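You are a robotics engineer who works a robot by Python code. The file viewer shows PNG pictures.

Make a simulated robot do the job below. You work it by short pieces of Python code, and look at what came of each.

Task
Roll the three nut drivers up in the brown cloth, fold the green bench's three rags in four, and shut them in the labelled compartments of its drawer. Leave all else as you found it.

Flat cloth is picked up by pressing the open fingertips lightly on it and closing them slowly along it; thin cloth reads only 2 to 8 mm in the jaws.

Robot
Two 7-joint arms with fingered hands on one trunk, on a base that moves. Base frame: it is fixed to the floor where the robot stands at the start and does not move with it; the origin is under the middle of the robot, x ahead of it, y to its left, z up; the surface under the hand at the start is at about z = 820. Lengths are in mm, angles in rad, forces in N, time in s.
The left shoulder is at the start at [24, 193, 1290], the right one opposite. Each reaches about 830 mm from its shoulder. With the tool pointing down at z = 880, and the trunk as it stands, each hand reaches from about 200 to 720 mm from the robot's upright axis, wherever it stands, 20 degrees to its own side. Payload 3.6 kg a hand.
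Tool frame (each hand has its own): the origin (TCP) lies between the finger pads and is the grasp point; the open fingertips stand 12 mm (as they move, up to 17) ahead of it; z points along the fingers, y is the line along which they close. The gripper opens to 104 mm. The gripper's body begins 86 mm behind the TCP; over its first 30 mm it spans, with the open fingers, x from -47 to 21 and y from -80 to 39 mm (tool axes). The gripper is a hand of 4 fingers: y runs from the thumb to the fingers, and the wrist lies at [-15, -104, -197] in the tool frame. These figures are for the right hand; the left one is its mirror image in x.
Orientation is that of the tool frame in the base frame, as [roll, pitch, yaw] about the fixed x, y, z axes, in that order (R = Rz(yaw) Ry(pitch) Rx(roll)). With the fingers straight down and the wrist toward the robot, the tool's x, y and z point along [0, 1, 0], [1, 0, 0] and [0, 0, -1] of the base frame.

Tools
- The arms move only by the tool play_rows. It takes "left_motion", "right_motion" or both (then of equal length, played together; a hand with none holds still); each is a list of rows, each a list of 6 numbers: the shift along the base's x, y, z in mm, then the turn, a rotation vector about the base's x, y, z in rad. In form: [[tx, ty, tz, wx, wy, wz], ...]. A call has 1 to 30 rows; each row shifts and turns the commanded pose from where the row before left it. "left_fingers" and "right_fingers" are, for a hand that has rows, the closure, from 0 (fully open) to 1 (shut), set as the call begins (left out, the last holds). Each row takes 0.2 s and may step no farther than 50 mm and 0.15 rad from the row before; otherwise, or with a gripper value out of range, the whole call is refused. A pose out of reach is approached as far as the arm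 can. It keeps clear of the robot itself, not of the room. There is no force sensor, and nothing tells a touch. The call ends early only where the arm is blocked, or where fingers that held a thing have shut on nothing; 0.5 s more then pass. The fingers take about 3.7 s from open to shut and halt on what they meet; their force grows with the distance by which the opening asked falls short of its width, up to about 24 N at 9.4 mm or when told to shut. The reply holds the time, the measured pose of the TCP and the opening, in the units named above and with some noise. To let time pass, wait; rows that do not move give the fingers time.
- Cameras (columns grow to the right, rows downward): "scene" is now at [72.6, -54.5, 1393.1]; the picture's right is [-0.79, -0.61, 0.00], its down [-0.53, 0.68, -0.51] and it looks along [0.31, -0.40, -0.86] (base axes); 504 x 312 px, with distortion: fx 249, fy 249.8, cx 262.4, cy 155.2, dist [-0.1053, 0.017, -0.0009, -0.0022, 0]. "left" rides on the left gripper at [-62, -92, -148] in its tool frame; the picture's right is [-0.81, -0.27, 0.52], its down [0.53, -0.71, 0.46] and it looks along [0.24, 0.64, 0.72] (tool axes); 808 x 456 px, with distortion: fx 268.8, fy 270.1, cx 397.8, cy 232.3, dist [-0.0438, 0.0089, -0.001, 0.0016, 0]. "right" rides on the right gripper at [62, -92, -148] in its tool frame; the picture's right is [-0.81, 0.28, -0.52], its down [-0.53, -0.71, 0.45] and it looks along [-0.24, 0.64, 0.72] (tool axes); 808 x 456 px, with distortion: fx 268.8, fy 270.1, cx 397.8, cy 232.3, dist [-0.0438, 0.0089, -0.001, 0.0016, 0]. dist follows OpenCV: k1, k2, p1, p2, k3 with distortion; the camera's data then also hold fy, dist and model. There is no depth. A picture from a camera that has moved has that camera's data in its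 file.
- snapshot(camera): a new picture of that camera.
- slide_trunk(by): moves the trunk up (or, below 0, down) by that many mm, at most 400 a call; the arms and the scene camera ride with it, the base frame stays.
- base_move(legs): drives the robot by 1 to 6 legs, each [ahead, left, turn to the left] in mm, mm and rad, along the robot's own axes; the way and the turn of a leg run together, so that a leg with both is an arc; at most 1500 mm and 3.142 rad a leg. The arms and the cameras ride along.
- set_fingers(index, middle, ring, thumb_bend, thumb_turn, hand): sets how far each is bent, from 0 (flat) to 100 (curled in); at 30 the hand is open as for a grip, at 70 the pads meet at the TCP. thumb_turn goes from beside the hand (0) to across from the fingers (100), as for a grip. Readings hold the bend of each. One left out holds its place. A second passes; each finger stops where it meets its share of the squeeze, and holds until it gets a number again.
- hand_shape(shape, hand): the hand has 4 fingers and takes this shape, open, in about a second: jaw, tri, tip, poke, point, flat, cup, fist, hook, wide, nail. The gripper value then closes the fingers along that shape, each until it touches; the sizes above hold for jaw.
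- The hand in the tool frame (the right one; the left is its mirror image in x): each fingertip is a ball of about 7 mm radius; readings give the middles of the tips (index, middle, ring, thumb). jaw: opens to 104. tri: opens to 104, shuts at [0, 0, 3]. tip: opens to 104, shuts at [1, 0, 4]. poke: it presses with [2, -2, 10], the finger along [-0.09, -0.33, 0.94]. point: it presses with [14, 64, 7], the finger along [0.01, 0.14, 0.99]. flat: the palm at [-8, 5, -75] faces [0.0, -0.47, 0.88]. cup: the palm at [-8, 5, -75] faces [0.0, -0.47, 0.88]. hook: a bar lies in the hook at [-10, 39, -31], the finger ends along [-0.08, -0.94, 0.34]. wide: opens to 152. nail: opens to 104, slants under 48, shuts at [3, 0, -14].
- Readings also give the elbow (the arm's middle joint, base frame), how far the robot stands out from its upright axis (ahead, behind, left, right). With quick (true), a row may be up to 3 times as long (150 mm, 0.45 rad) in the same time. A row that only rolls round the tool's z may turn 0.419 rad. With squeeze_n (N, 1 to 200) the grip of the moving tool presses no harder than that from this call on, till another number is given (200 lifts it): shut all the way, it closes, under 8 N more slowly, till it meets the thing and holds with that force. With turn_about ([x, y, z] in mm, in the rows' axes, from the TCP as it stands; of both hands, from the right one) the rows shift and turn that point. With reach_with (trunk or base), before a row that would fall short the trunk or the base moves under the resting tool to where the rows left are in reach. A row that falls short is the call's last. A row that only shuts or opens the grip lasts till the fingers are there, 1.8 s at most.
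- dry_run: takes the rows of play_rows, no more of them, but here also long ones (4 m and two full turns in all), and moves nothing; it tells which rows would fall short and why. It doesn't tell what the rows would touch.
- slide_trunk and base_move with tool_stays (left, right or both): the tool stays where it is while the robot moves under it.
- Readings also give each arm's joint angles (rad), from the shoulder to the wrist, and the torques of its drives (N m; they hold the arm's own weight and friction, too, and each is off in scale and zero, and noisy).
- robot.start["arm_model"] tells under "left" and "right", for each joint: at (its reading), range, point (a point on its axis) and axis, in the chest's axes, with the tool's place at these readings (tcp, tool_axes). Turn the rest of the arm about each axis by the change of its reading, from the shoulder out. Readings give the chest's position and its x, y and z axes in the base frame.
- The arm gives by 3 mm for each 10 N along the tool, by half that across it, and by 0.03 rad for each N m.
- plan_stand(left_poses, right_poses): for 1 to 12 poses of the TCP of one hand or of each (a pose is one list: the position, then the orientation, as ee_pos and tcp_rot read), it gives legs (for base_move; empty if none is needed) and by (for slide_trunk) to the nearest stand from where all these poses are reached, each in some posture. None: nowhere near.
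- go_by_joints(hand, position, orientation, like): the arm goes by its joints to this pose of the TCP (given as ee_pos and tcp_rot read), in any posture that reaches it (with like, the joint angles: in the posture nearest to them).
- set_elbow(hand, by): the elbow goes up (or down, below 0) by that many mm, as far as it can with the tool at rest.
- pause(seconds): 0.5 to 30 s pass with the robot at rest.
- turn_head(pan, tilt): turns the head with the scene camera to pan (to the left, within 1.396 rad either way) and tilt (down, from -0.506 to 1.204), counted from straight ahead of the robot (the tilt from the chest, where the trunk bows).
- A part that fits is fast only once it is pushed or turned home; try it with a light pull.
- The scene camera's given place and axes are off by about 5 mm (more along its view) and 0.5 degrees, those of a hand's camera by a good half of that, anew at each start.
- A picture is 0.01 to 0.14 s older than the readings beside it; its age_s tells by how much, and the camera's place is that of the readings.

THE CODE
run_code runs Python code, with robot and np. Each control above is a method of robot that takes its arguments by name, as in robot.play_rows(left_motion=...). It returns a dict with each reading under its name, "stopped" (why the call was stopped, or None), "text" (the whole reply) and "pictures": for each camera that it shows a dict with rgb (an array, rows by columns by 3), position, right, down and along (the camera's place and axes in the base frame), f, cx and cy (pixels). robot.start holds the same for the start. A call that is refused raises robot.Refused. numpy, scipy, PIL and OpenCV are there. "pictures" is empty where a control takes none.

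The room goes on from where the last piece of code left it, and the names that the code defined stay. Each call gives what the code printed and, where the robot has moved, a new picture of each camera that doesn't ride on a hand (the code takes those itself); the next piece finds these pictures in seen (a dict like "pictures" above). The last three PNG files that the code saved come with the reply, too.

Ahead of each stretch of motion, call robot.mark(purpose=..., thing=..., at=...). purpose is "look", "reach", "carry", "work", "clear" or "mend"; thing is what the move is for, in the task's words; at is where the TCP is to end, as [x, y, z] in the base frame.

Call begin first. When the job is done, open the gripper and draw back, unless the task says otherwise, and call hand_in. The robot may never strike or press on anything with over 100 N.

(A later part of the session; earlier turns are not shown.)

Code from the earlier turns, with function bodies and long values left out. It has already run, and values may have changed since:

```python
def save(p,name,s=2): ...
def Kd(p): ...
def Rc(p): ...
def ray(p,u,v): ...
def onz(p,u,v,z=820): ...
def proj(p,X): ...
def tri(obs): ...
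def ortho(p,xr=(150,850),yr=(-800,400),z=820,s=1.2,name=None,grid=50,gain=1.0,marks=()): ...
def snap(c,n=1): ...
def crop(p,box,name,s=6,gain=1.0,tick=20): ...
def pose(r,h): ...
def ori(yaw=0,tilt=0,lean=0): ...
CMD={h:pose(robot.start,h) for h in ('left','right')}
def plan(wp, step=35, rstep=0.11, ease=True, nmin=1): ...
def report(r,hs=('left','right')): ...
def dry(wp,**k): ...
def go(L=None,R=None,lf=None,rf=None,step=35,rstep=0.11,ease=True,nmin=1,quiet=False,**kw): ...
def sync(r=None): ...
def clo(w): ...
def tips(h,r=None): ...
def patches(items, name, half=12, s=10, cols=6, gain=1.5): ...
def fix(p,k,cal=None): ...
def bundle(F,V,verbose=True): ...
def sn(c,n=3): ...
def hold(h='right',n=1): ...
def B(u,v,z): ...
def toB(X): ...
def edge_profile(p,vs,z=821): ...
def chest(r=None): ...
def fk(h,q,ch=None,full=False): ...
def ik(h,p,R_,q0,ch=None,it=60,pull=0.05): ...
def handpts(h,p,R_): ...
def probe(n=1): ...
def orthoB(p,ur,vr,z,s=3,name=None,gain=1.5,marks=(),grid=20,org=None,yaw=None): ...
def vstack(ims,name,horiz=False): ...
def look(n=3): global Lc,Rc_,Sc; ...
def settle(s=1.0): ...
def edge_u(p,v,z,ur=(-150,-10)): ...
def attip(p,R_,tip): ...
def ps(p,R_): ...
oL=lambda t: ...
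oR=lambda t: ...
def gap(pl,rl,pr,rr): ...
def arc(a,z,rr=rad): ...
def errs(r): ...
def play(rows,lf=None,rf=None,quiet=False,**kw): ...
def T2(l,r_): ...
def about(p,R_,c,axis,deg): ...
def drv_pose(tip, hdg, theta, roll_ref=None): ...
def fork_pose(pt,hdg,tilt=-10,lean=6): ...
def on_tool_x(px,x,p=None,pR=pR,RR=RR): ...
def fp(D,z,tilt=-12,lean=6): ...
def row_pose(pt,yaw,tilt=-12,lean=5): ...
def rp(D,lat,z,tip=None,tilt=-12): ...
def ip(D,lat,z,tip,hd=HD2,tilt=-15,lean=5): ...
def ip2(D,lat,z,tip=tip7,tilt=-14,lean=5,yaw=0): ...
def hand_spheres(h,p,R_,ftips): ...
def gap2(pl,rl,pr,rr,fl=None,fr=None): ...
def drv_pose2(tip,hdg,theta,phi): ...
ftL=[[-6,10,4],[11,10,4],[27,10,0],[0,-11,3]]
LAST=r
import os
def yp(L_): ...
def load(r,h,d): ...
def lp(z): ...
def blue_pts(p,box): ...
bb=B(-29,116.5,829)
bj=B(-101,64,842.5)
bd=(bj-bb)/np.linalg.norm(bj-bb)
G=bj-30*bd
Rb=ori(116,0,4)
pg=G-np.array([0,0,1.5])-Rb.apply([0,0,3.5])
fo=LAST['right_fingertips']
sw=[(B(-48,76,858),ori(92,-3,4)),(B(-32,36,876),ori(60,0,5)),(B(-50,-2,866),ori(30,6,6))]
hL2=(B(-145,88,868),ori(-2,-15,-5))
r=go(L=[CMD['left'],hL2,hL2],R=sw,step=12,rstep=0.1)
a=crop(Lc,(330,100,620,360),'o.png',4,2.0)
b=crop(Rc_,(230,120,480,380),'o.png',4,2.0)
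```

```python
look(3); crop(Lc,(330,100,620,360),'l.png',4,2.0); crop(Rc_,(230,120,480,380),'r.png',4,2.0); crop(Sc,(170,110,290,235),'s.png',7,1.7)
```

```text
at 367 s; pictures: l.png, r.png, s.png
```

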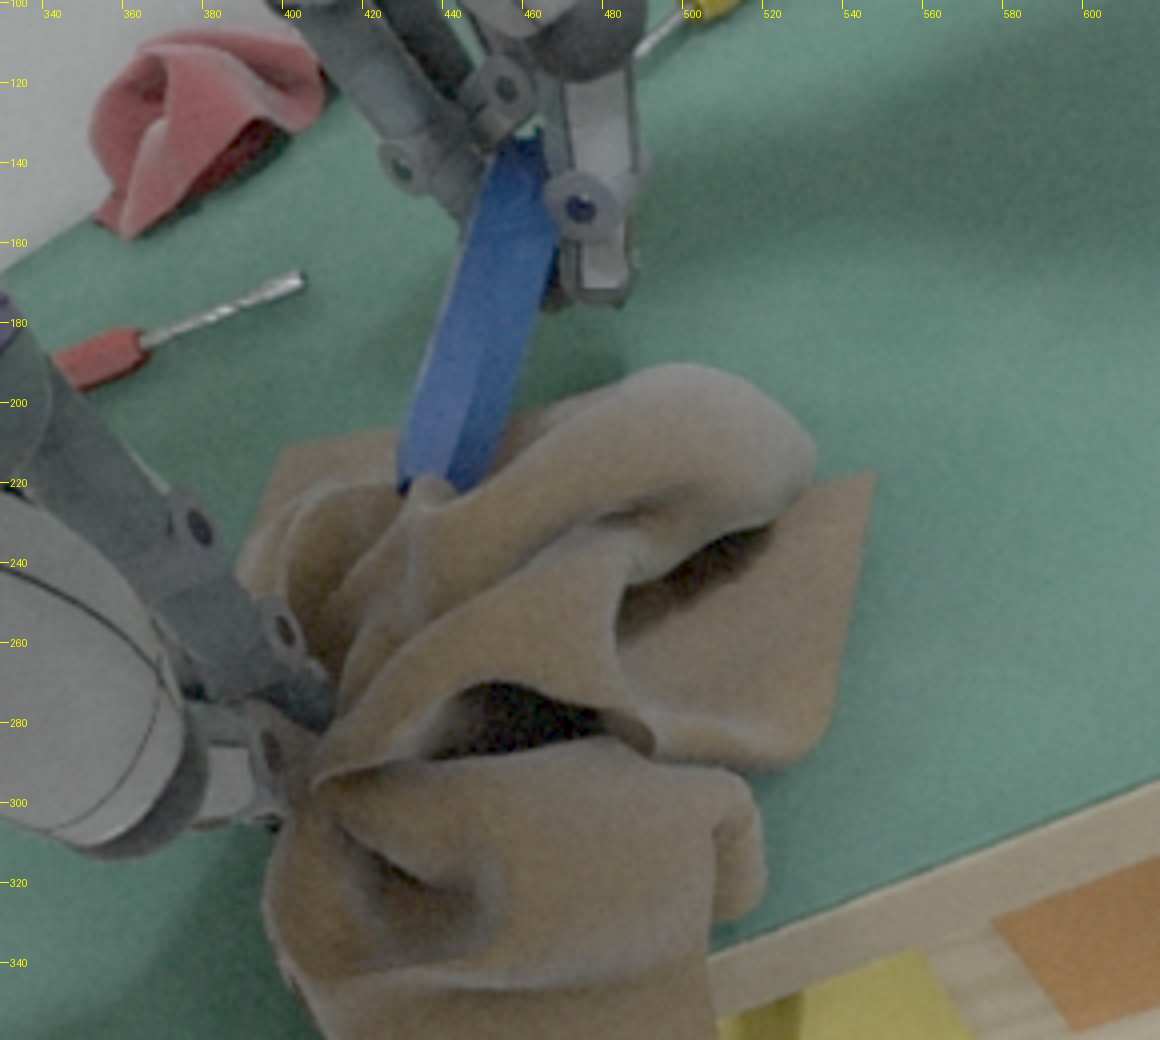

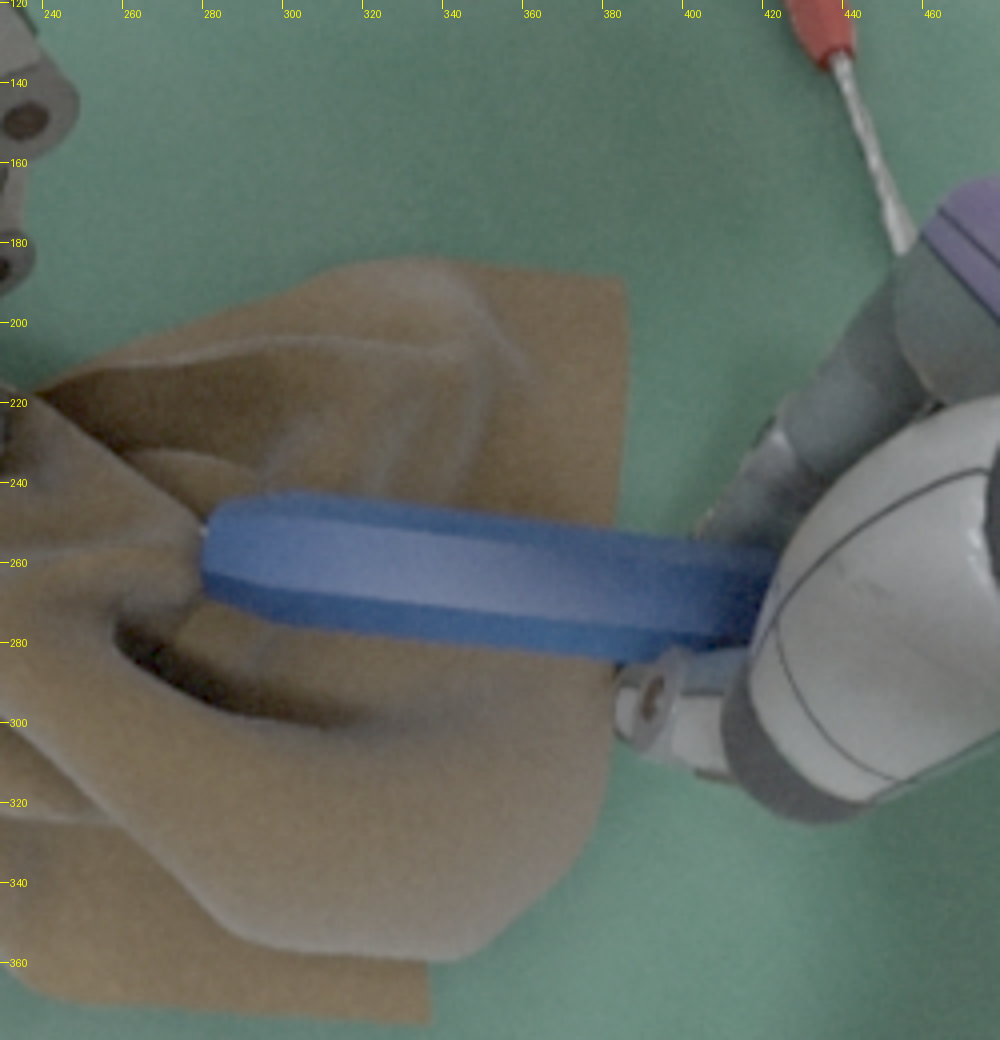

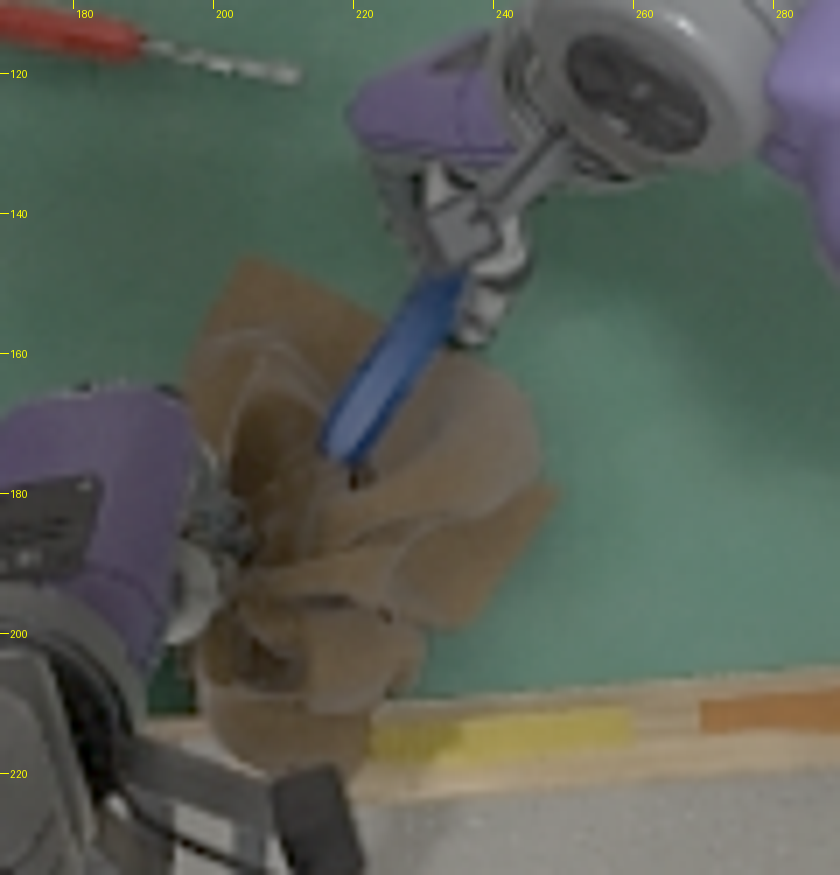

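```python
j_=tri([(Lc,438,220),(Rc_,280,260),(Sc,217.5,174)]); m_=tri([(Lc,458,150),(Rc_,400,269)])
print(toB(j_[0]),j_[1],toB(m_[0]),m_[1]); bd=j_[0]-m_[0]; print(np.linalg.norm(bd)); bd/=np.linalg.norm(bd)
print('tip',toB(j_[0]+75*bd),'shoulder',toB(j_[0]+55*bd),np.degrees(np.arcsin(bd[2])),np.degrees(np.arctan2(bd[1],bd[0])))
mk=[j_[0]+s*bd for s in (0,25,55,75)]
print([proj(Lc,x).round() for x in mk],[proj(Rc_,x).round() for x in mk])
report(LAST); print([toB(t).round() for t in tips('left')])
crop(Lc,(370,190,480,340),'l.png',8,2.2); crop(Rc_,(170,170,330,330),'r.png',7,2.2)
```

```text
[-115.89232908   41.57787555  876.20029015] [0.9, 1.6, 1.4] [-58.56287589   4.84904261 888.70107724] [0.6, 0.6]
69.22386185573349
tip [-178.00543393   81.37141489  862.6564195 ] shoulder [-161.4419393    70.7598044   866.26811834] -10.403832872473238 140.0538349885832
[array([439., 219.]), array([430., 250.]), array([418., 292.]), array([409., 324.])] [array([281., 257.]), array([234., 253.]), array([176., 247.]), array([135., 243.])]
left pos [355.   93.2 866.2] err [-0.3  0.1 -1.8] rerr [-0.  -0.4 -0.2] w 0.0 bend [69.0, 71.0, 72.0, 70.0, 100.0] elbow [130.0, 403.0, 1095.0]
right pos [437.7  -7.2 866.3] err [-0.4  1.   0.3] rerr [0.  0.2 0.2] w 1.7 bend [70.0, 100.0, 100.0, 68.0, 100.0] elbow [186.0, -290.0, 1055.0]
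["left joints allow a turn about the tool's z of: [1.745, -1.571]", "right joints allow a turn about the tool's z of: [1.92, -1.745]"]
[array([-139.,   81.,  863.]), array([-141.,  101.,  862.]), array([-147.,  115.,  864.]), array([-151.,   89.,  861.])]
at 367 s; pictures: l.png, r.png
```

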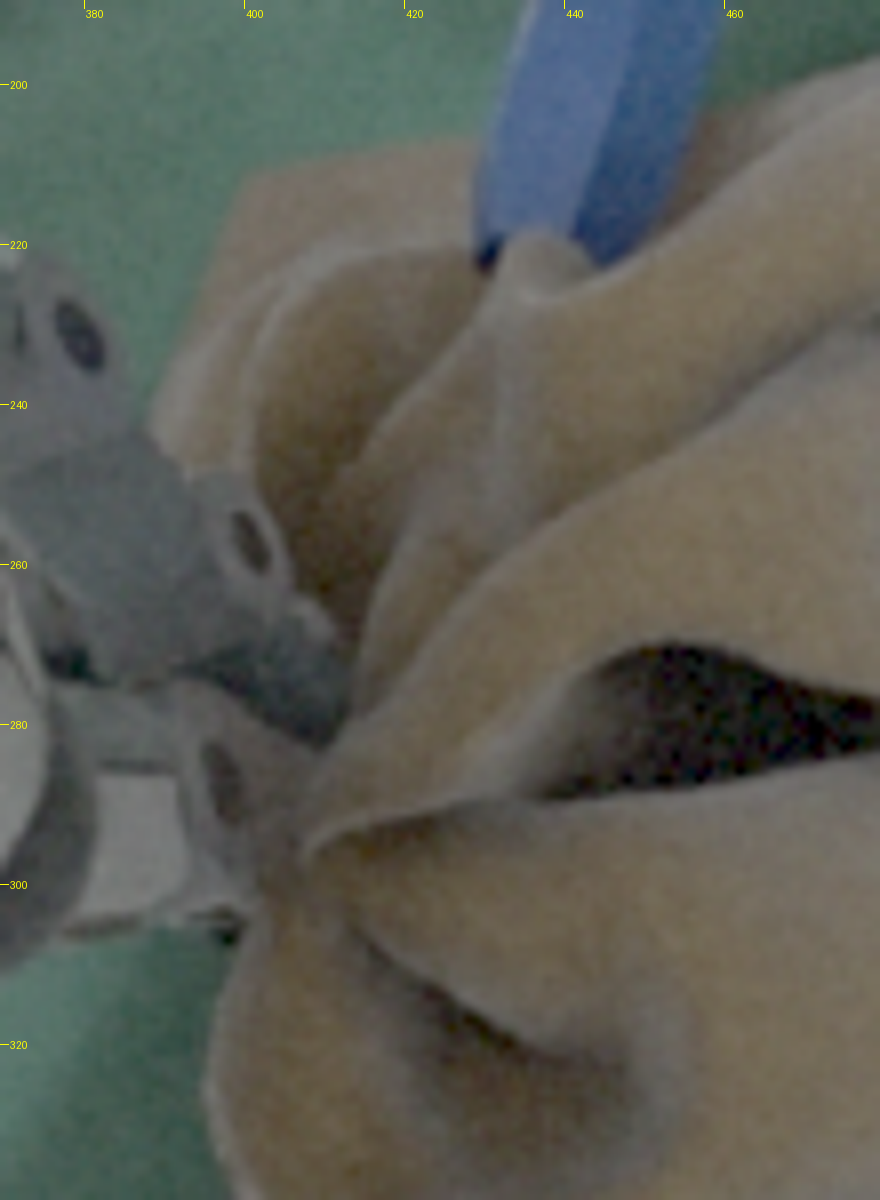

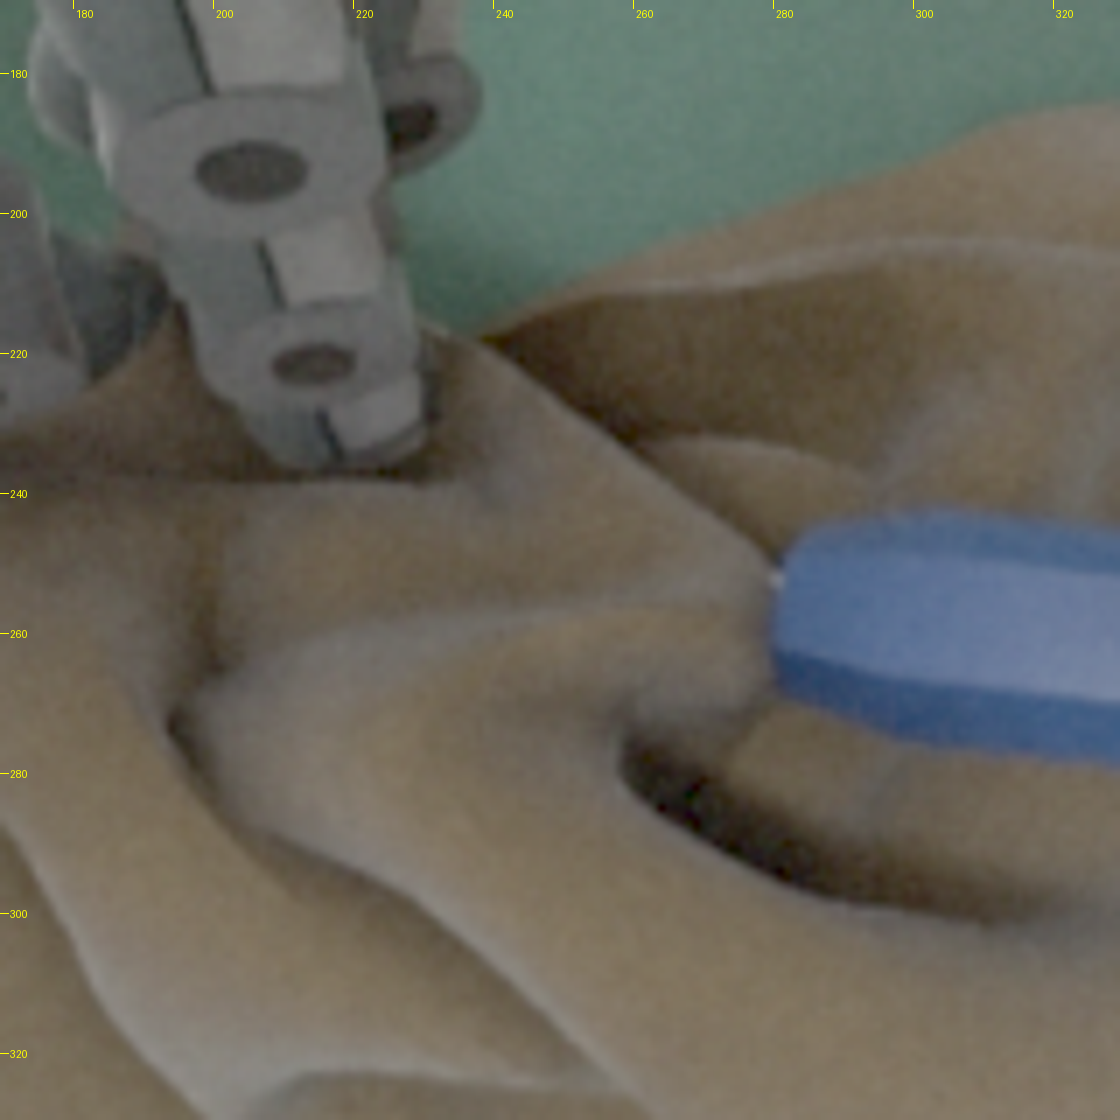

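```python
pR,RR=CMD['right']; pL,RL=CMD['left']
hL3=(B(-140,90,856),ori(-2,-12,-5))
robot.mark(purpose='mend',thing='blue nut driver (set down to grip it firmly)',at=[float(x) for x in B(-48,-4,834)])
r=go(L=[hL3],R=[(B(-47,-3,834),ori(34,2,8))],step=12)
r=play(hold('right',1),rf=clo(36),squeeze_n=24,quiet=True)
r=go(R=[(B(-47,-3,880),ori(36,2,8))],step=20,quiet=True)
r=robot.hand_shape(shape='jaw',hand='right'); LAST=r
look(3); crop(Lc,(350,110,560,340),'l.png',4,2.0); crop(Rc_,(230,170,480,400),'r.png',4,2.0)
for p,bx in ((Lc,(380,110,540,300)),(Rc_,(250,200,470,400)),(Sc,(200,140,260,195))): print(blue_pts(p,bx))
```

```text
left pos [360.   94.5 854.2] err [-0.5  0.  -1.8] rerr [-0.1 -0.2 -0. ] w 0.0 bend [69.0, 71.0, 72.0, 70.0, 100.0] elbow [135.0, 400.0, 1096.0]
right pos [440.8  -8.8 833.7] err [-0.1  0.8 -0.3] rerr [-0.1  0.2  0.1] w 1.1 bend [71.0, 100.0, 100.0, 68.0, 100.0] elbow [173.0, -296.0, 1048.0]
["left joints allow a turn about the tool's z of: [5.76, -1.571]", "right joints allow a turn about the tool's z of: [2.443, -1.571]"]
(array([439.33723653, 189.23419204]), array([446.24456656, 176.6850367 ]), array([428.77371631, 208.42587041]))
(array([348.3189018 , 257.31309398]), array([298.73486872, 253.18319945]), array([394.98335729, 261.19981451]))
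(array([220.62025316, 160.67088608]), array([225.85445517, 149.9290798 ]), array([215.09073087, 172.01875862]))
at 372 s; pictures: scene, l.png, r.png
```

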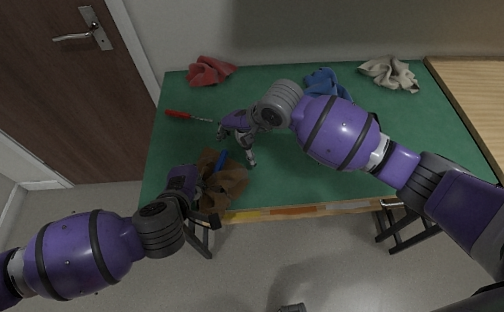

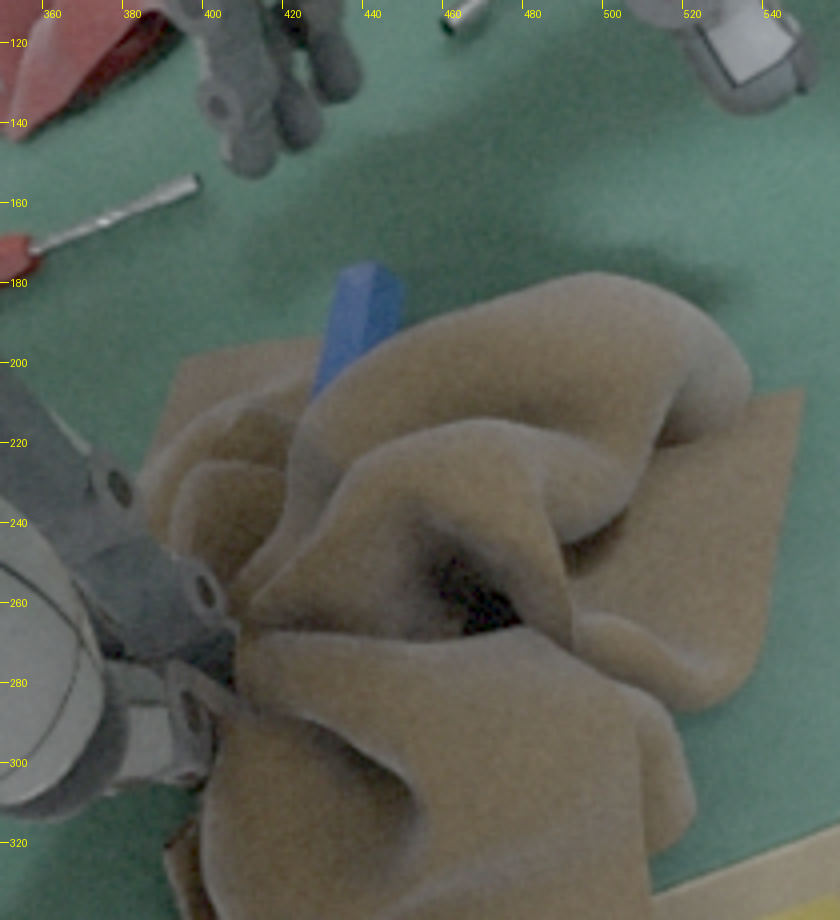

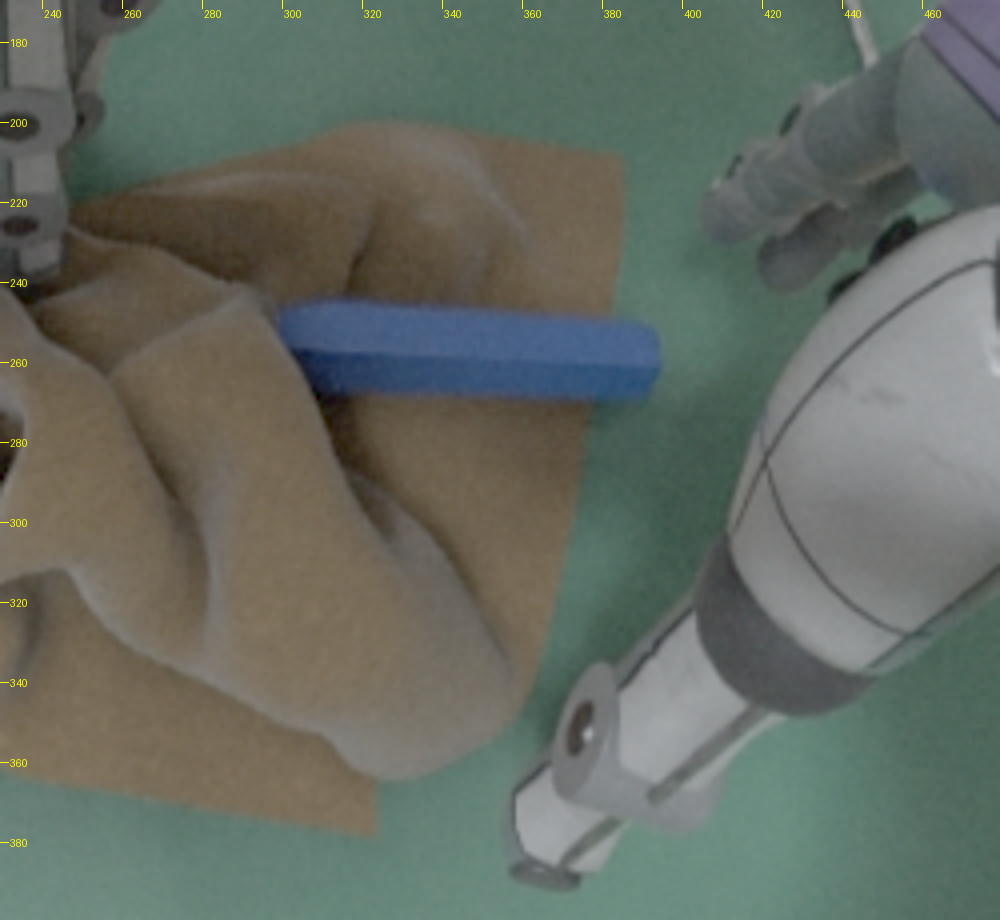

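```python
bb=tri([(Lc,441.5,180),(Rc_,392,260.5),(Sc,225.5,151)]); bj=tri([(Rc_,299.5,253),(Sc,215.3,171.5)])
print(toB(bb[0]),bb[1],toB(bj[0]),bj[1],np.linalg.norm(bb[0]-bj[0]))
bd=bj[0]-bb[0]; bd/=np.linalg.norm(bd); hb=np.degrees(np.arctan2(bd[1],bd[0])); sb=np.degrees(np.arcsin(bd[2])); print(hb,sb)
G=bj[0]-36*bd; Rb=ori(hb-90,0,sb); pg=G+np.array([0,0,0.5])-Rb.apply([0,0,3.0]); print(toB(pg))
print([toB(x).round() for x in pg+Rb.apply([[6,22,4],[-11,22,4],[-28,22,0],[0,-22,3]])], gap2(*CMD['left'],pg,Rb,ftL,[[6,22,4],[-11,22,4],[-28,22,0],[0,-22,3]]))
```

```text
[-16.91424582  30.5379795  830.72405396] [2.2, 1.8, 1.3] [-97.66292856  49.78167939 857.04508233] [1.8, 1.8] 87.08309987897562
159.2955348348514 17.592905003115064
[-63.39951188  41.61616033 849.52369991]
[array([-65.,  65., 848.]), array([-49.,  61., 842.]), array([-32.,  57., 841.]), array([-69.,  20., 847.])] (np.float64(48.1), 1, 1)
at 372 s; pictures: none, as the robot has not moved
```

```python
look(5)
from scipy.optimize import least_squares
def obs_line(p,box):
    c,a,b=blue_pts(p,box); return c,(b-a)/np.linalg.norm(b-a),a,b
oR_=obs_line(Rc_,(318,200,470,400)); oS_=obs_line(Sc,(200,140,260,195)); oL_=obs_line(Lc,(380,110,540,190))
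print(oR_,oS_,oL_)
def res(x):
    P=x[:3]; d=np.array([np.cos(x[4])*np.cos(x[3]),np.cos(x[4])*np.sin(x[3]),np.sin(x[4])]); out=[]
    for p,o,w in ((Rc_,oR_,1),(Sc,oS_,1.5)):
        n=np.array([-o[1][1],o[1][0]])
        for s in (15,70): out.append(w*np.dot(proj(p,P+s*d)-o[0],n))
    out.append(proj(Rc_,P)[0]-391.5); out.append(proj(Rc_,P+88*d)[0]-298); out.append(proj(Lc,P+5*d)[0]-441.5); out.append(0.5*(P[2]-829))
    return out
s=least_squares(res,[*bb[0],np.radians(hb),np.radians(sb)]); print(toB(s.x[:3]),np.degrees(s.x[3:]),np.round(s.fun,1))
crop(Sc,(190,125,260,200),'s.png',10,1.7)
```

```text
(array([354.63440197, 258.01294698]), array([0.99803669, 0.06263201]), array([317.33028142, 255.67191879]), array([395.02837293, 260.54787941])) (array([220.62025316, 160.67088608]), array([-0.43803803,  0.89895644]), array([225.85445517, 149.9290798 ]), array([215.09073087, 172.01875862])) (array([441.5154185 , 183.18502203]), array([ 0.99664812, -0.08180787]), array([431.58956576, 183.99976583]), array([450.20290321, 182.47192719]))
[-14.52557252  31.42592657 828.1899411 ] [159.00537723  12.49208334] [-1.5 -0.5  0.2 -1.5  0.1 -0.2  1.5 -0.4]
at 372 s; pictures: s.png
```

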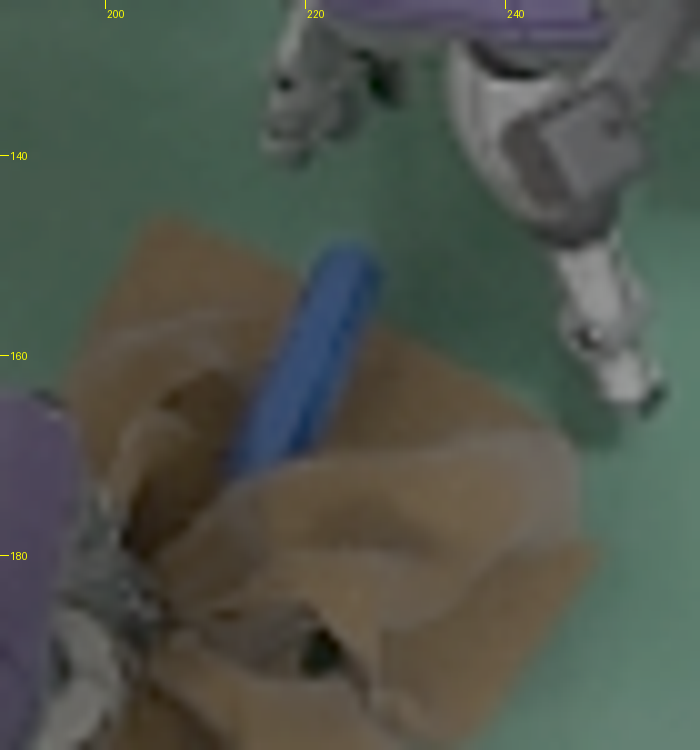

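```python
P0=s.x[:3]+np.array([0,0,1.]); hb=159.; sb=14.; bd=np.array([np.cos(np.radians(sb))*np.cos(np.radians(hb)),np.cos(np.radians(sb))*np.sin(np.radians(hb)),np.sin(np.radians(sb))])
G=P0+46*bd; Rb=ori(hb-90,0,sb-2); pg=G+np.array([0,0,1.0])-Rb.apply([0,0,3.0])
robot.mark(purpose='mend',thing='blue nut driver (grip its handle)',at=[float(x) for x in pg])
r=go(R=[(pg+np.array([0,0,42]),Rb)],rf=clo(36),step=12,rstep=0.08,nmin=7,quiet=True); print(r['right_gripper_width'])
r=go(R=[(pg,Rb)],step=12)
look(2); a=crop(Rc_,(320,200,480,350),'o.png',5,2.0)
r=play(hold('right',2),rf=1.0,squeeze_n=24); print(r['right_fingertips'])
look(2); b=crop(Rc_,(320,200,480,350),'o.png',5,2.0); vstack([a,b],'o2.png',True)
```

```text
35.3
right pos [435.4  37.3 844.7] err [-1.   1.1  0.4] rerr [-0.2  0.2 -0. ] w 35.3 bend [56.0, 57.0, 56.0, 56.0, 100.0] elbow [221.0, -252.0, 1073.0]
["right joints allow a turn about the tool's z of: [2.618, -0.698]"]
right pos [435.3  37.1 844.6] err [-1.1  0.9  0.3] rerr [-0.3  0.2  0. ] w 7.3 bend [71.0, 71.0, 71.0, 68.0, 100.0] elbow [221.0, -252.0, 1073.0]
["right joints allow a turn about the tool's z of: [2.618, -0.698]"]
[[6.3, 6.2, 3.6], [-10.4, 6.2, 0.5], [-26.6, 2.8, -0.9], [0.9, -1.8, -0.7]]
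at 380 s; pictures: scene, o.png, o2.png
```

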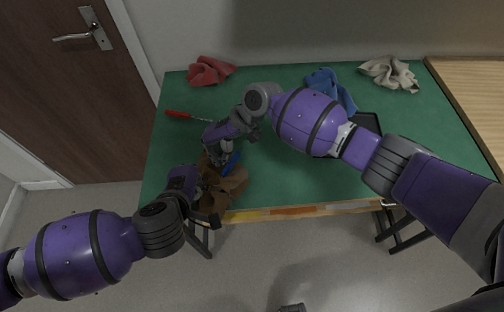

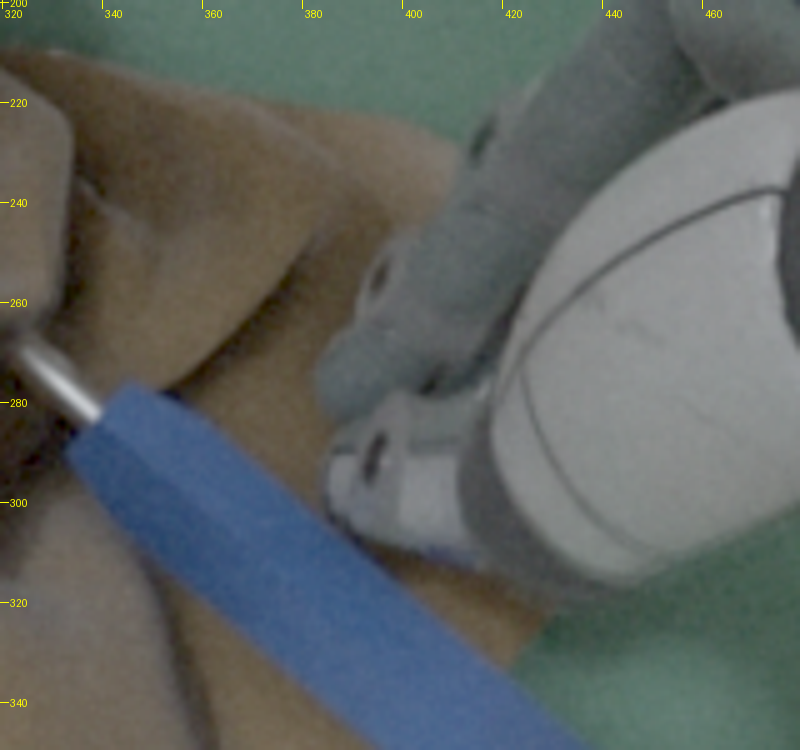

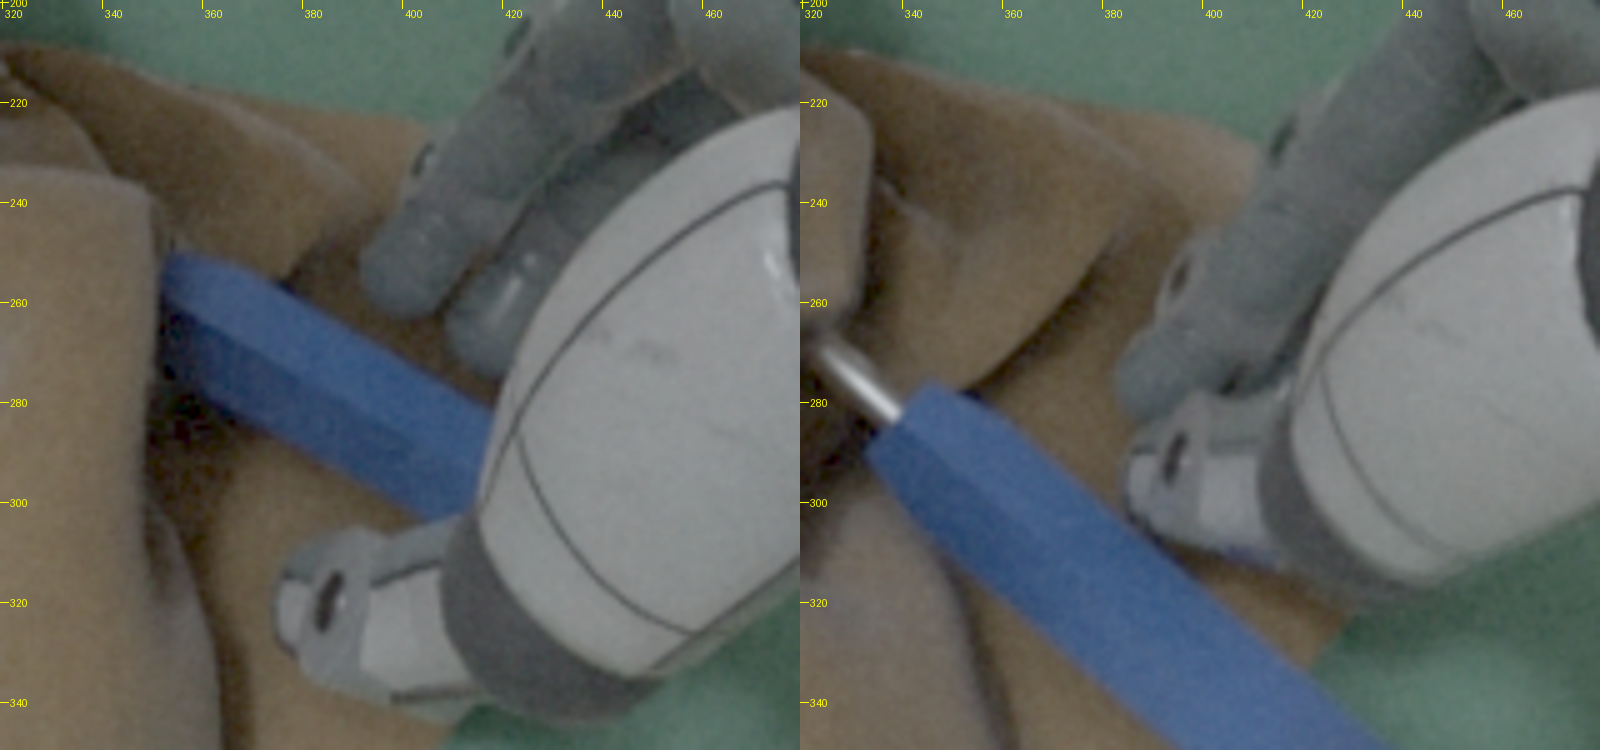

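```python
robot.mark(purpose='mend',thing='blue nut driver (grip anew)',at=[float(x) for x in pg+np.array([0,-25,35])])
r=go(R=[(pg+np.array([0,0,22]),Rb),(pg+np.array([2,-24,36]),ori(58,0,6))],step=14,quiet=True)
r=play(hold('right',1),rf=clo(30))
look(4); crop(Lc,(370,130,540,300),'l.png',6,2.0); crop(Rc_,(250,190,480,380),'r.png',5,2.0); crop(Sc,(190,125,270,205),'s.png',10,1.7)
```

```text
right pos [435.2  37.2 849.9] err [ -3.2  25.  -30.4] rerr [ 2.5  5.5 10.9] w 0.0 bend [69.0, 71.0, 71.0, 70.0, 100.0] elbow [221.0, -254.0, 1074.0]
STOPPED stopped in row 1 (right hand): the held thing left the tool; the commanded pose is now the measured one
["right joints allow a turn about the tool's z of: [2.618, -0.698]", 'stopped in row 1 (right hand): the held thing left the tool; the commanded pose is now the measured one']
right pos [435.3  37.4 850. ] err [0.1 0.2 0.1] rerr [0.  0.  0.1] w 29.1 bend [58.0, 58.0, 59.0, 59.0, 100.0] elbow [221.0, -254.0, 1074.0]
["right joints allow a turn about the tool's z of: [2.618, -0.698]"]
at 383 s; pictures: scene, l.png, r.png, s.png
```

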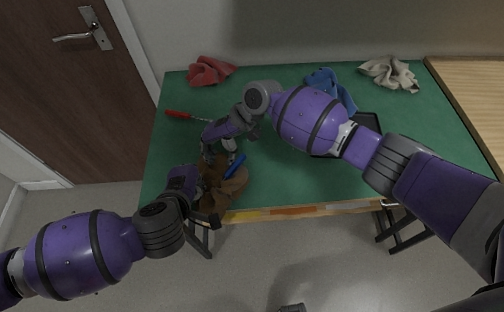

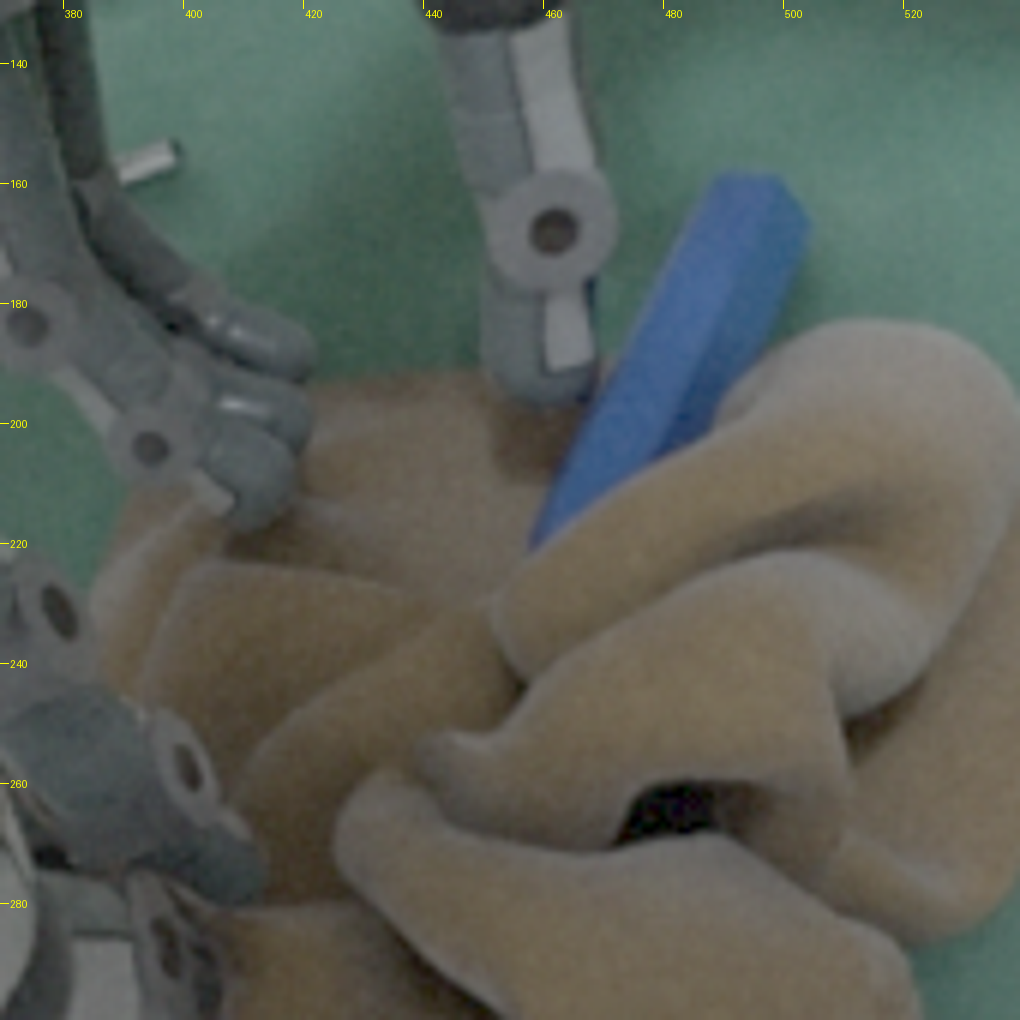

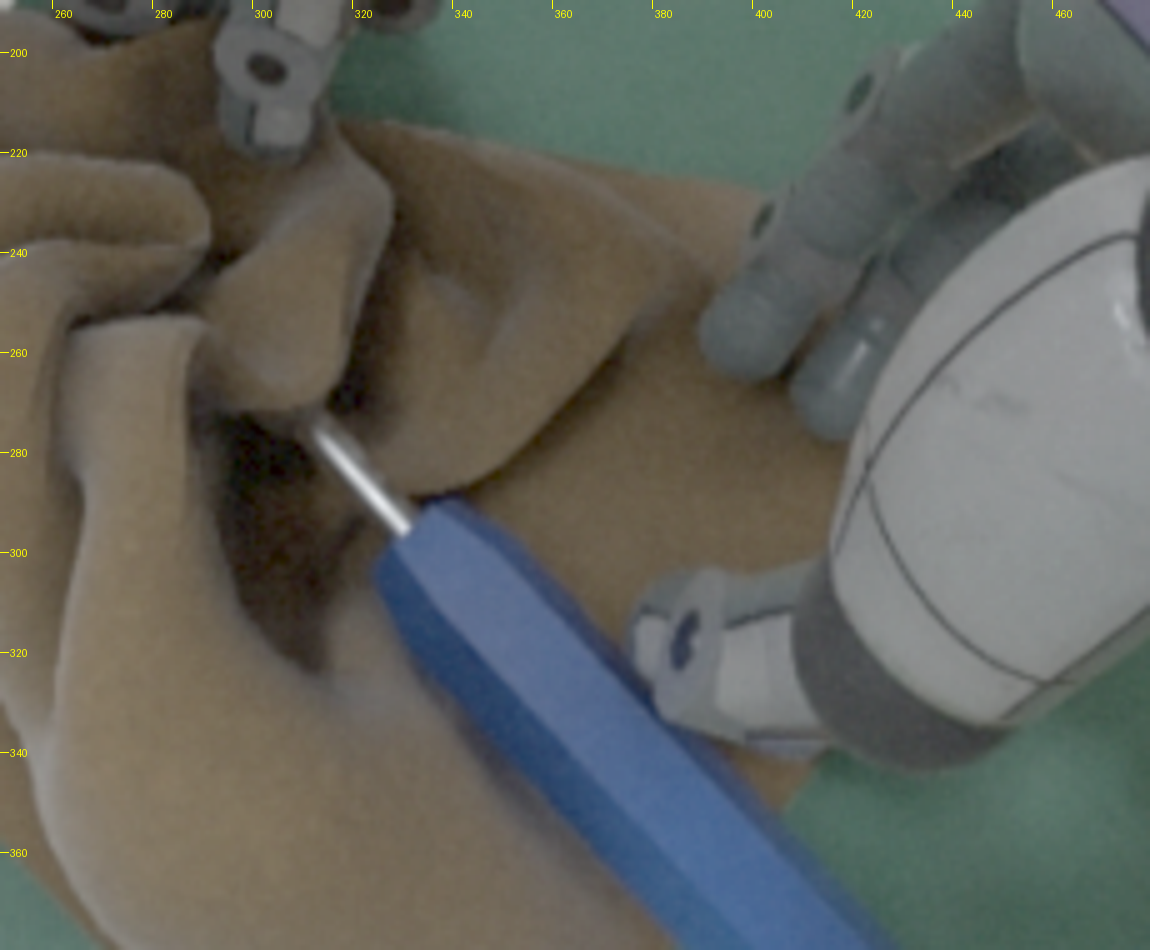

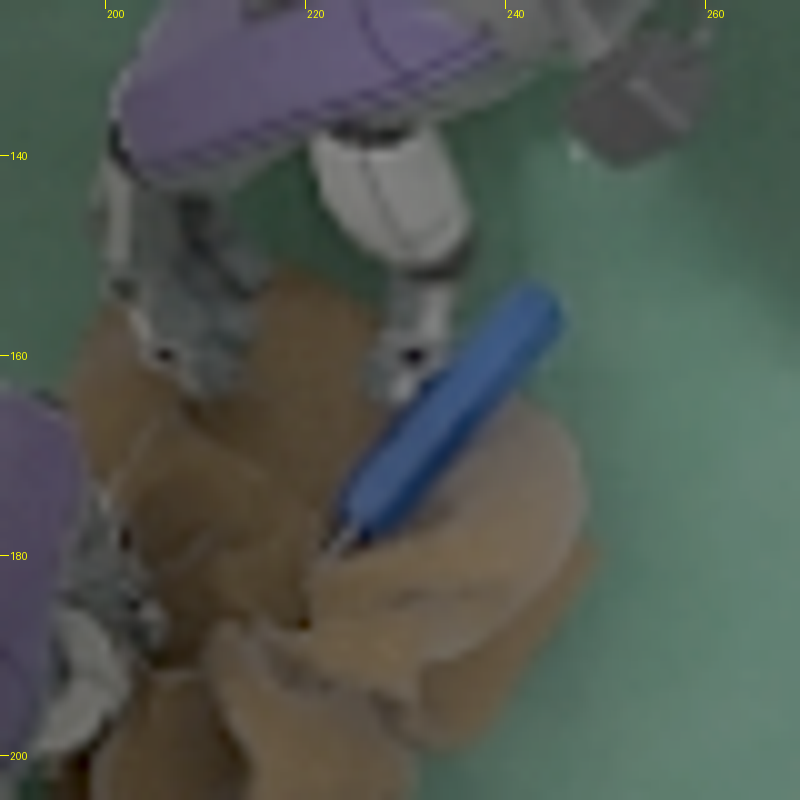

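```python
oR_=obs_line(Rc_,(300,270,520,456)); print(oR_)
bb=tri([(Lc,496.5,165),(Sc,243,155.7)]); bj=tri([(Rc_,331,297),(Sc,225,177.3)]); print(toB(bb[0]),bb[1],toB(bj[0]),bj[1],np.linalg.norm(bb[0]-bj[0]))
print(proj(Rc_,bb[0]),proj(Lc,bj[0]))
crop(Rc_,(280,240,520,456),'r.png',4,2.0)
```

```text
(array([378.22622951, 348.02412178]), array([0.67920487, 0.73394874]), array([329.62029897, 295.50055612]), array([425.78829092, 399.41968252]))
[-38.45383955 -18.36980064 832.10653551] [0.7, 0.7] [-101.68250218   29.69942005  833.41265029] [0.4, 0.4] 79.43689124690003
[416.73653442 387.4735876 ] [467.67796675 229.33106293]
at 383 s; pictures: r.png
```

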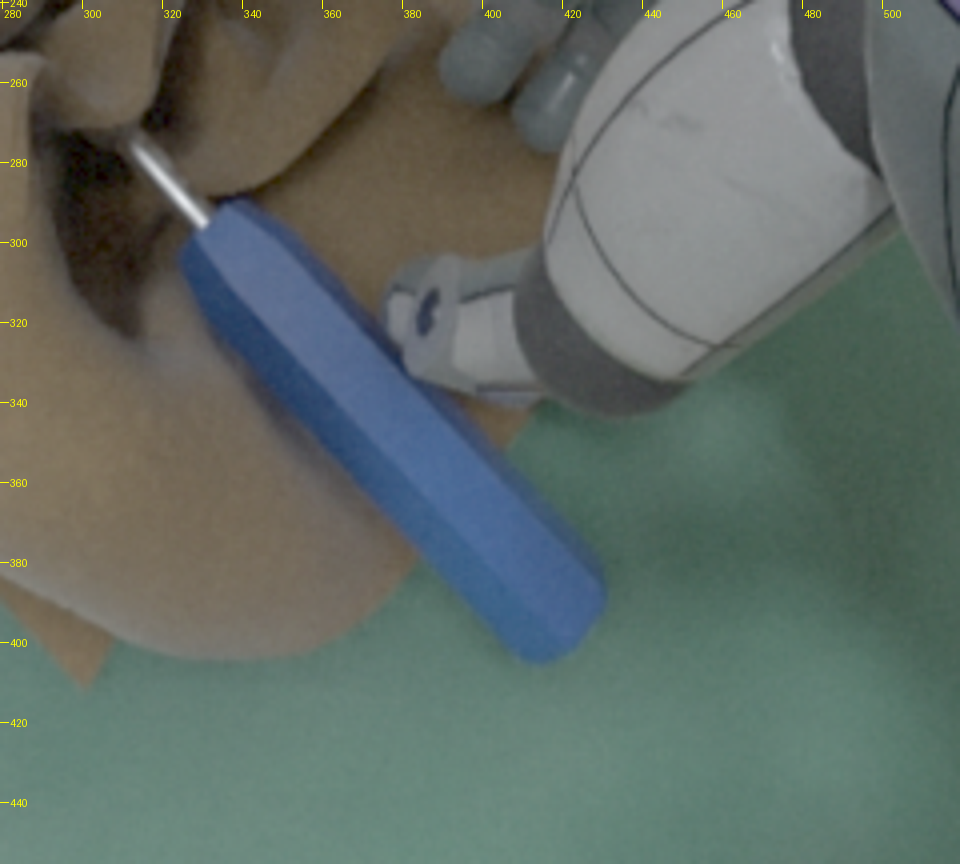

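```python
b0=B(-34.5,-21.5,831); b1=bj[0]; bd=(b1-b0); bd/=np.linalg.norm(bd); hb=np.degrees(np.arctan2(bd[1],bd[0])); print(hb,proj(Rc_,b0))
Rb=ori(hb-90,0,2); G=b0+40*bd; pg=G+Rb.apply([0,1.5,0]); pg[2]=834.5
robot.mark(purpose='mend',thing='blue nut driver (grip anew)',at=[float(x) for x in pg])
r=go(R=[(CMD['right'][0]+np.array([0,-8,16]),ori(62,0,8)),(pg+np.array([0,0,28]),Rb),(pg+np.array([0,0,14]),Rb)],rf=clo(27),step=15)
look(2); a=crop(Rc_,(320,220,480,370),'o.png',5,2.0); b=crop(Lc,(400,120,560,270),'o.png',5,2.0); vstack([a,b],'o2.png',True); os.remove('o.png')
print(proj(Rc_,b0+45*bd),proj(Rc_,b1))
```

```text
135.38917151507584 [421.83151978 393.88104912]
right pos [ 4.232e+02 -8.000e-01  8.485e+02] err [-0.3 -0.4  0. ] rerr [-0.1 -0.2  0.2] w 26.6 bend [60.0, 59.0, 59.0, 60.0, 100.0] elbow [169.0, -304.0, 1049.0]
["right joints allow a turn about the tool's z of: [2.269, -1.92]"]
[383.46516014 286.80727342] [336.4977629  259.13687773]
at 385 s; pictures: scene, o2.png
```

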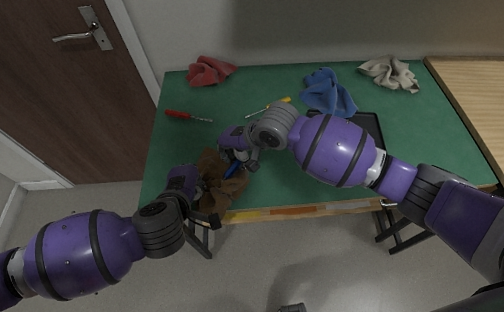

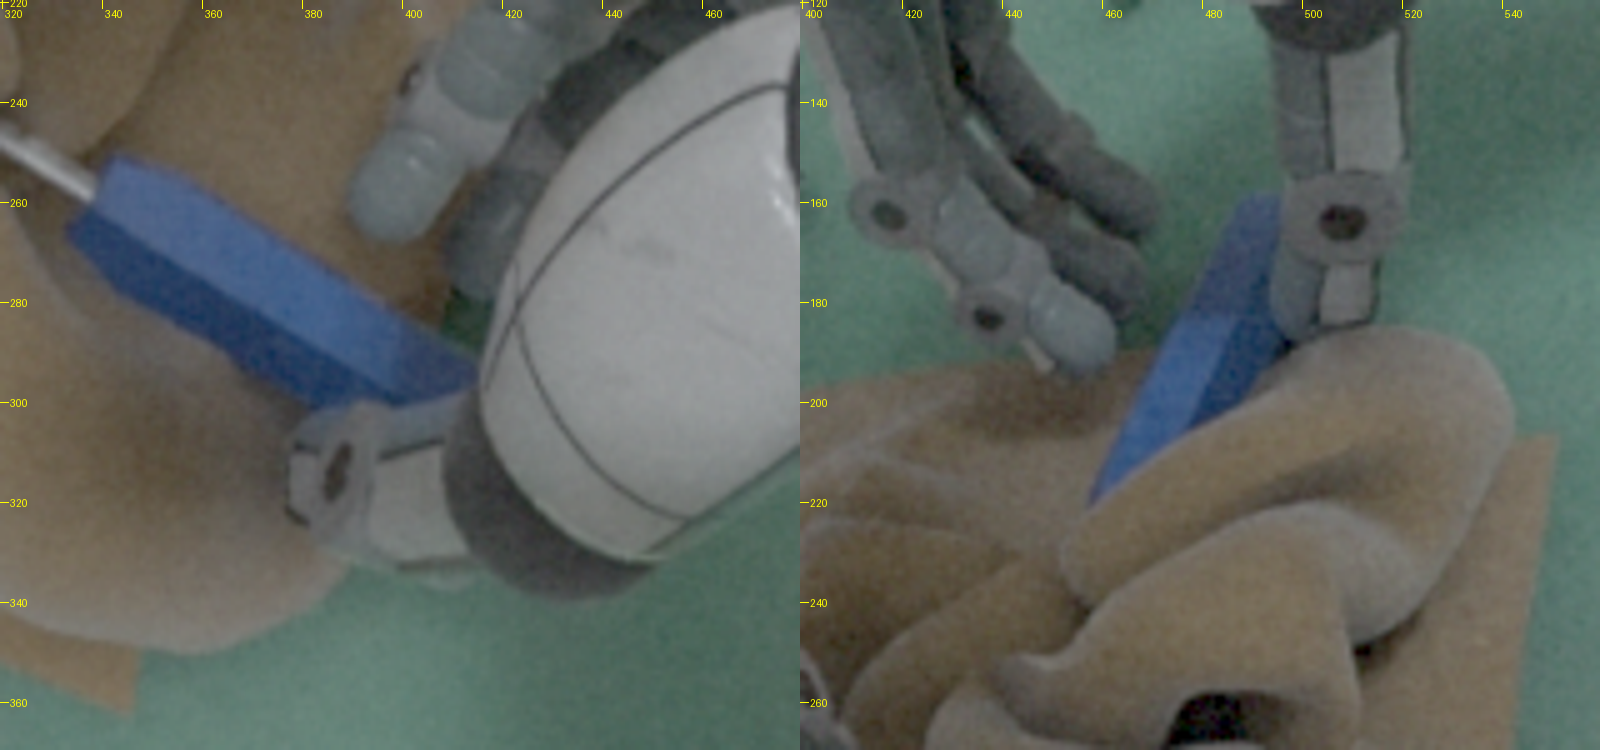

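```python
pg[2]=834
r=go(R=[(pg,Rb)],step=7)
r=play(hold('right',2),rf=1.0,squeeze_n=10); print(r['right_fingertips'])
r=play(hold('right',1),rf=1.0,squeeze_n=24); print(r['right_fingertips'])
look(2); a=crop(Rc_,(300,200,480,370),'o.png',5,2.0); b=crop(Lc,(400,120,560,290),'o.png',5,2.0); vstack([a,b],'o2.png',True); os.remove('o.png')
```

```text
right pos [ 4.236e+02 -3.000e-01  8.338e+02] err [ 0.1  0.1 -0.2] rerr [-0.1 -0.2  0.2] w 26.6 bend [60.0, 59.0, 59.0, 60.0, 100.0] elbow [167.0, -300.0, 1046.0]
["right joints allow a turn about the tool's z of: [1.571, -1.745]"]
right pos [ 4.236e+02 -4.000e-01  8.339e+02] err [ 0.1 -0.  -0.1] rerr [-0.2 -0.1  0.3] w 12.3 bend [66.0, 65.0, 66.0, 65.0, 100.0] elbow [167.0, -300.0, 1046.0]
["right joints allow a turn about the tool's z of: [1.571, -1.745]"]
[[6.1, 13.5, 3.8], [-10.7, 12.9, 4.0], [-27.0, 12.6, 0.5], [-0.4, -15.2, 2.7]]
right pos [ 4.236e+02 -5.000e-01  8.338e+02] err [ 0.1 -0.1 -0.2] rerr [-0.2 -0.1  0.3] w 10.4 bend [66.0, 66.0, 66.0, 65.0, 100.0] elbow [167.0, -300.0, 1046.0]
["right joints allow a turn about the tool's z of: [1.571, -1.745]"]
[[8.4, 11.5, 3.8], [-10.7, 12.9, 4.0], [-27.0, 12.6, 0.5], [0.9, -16.3, 2.7]]
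at 388 s; pictures: scene, o2.png
```

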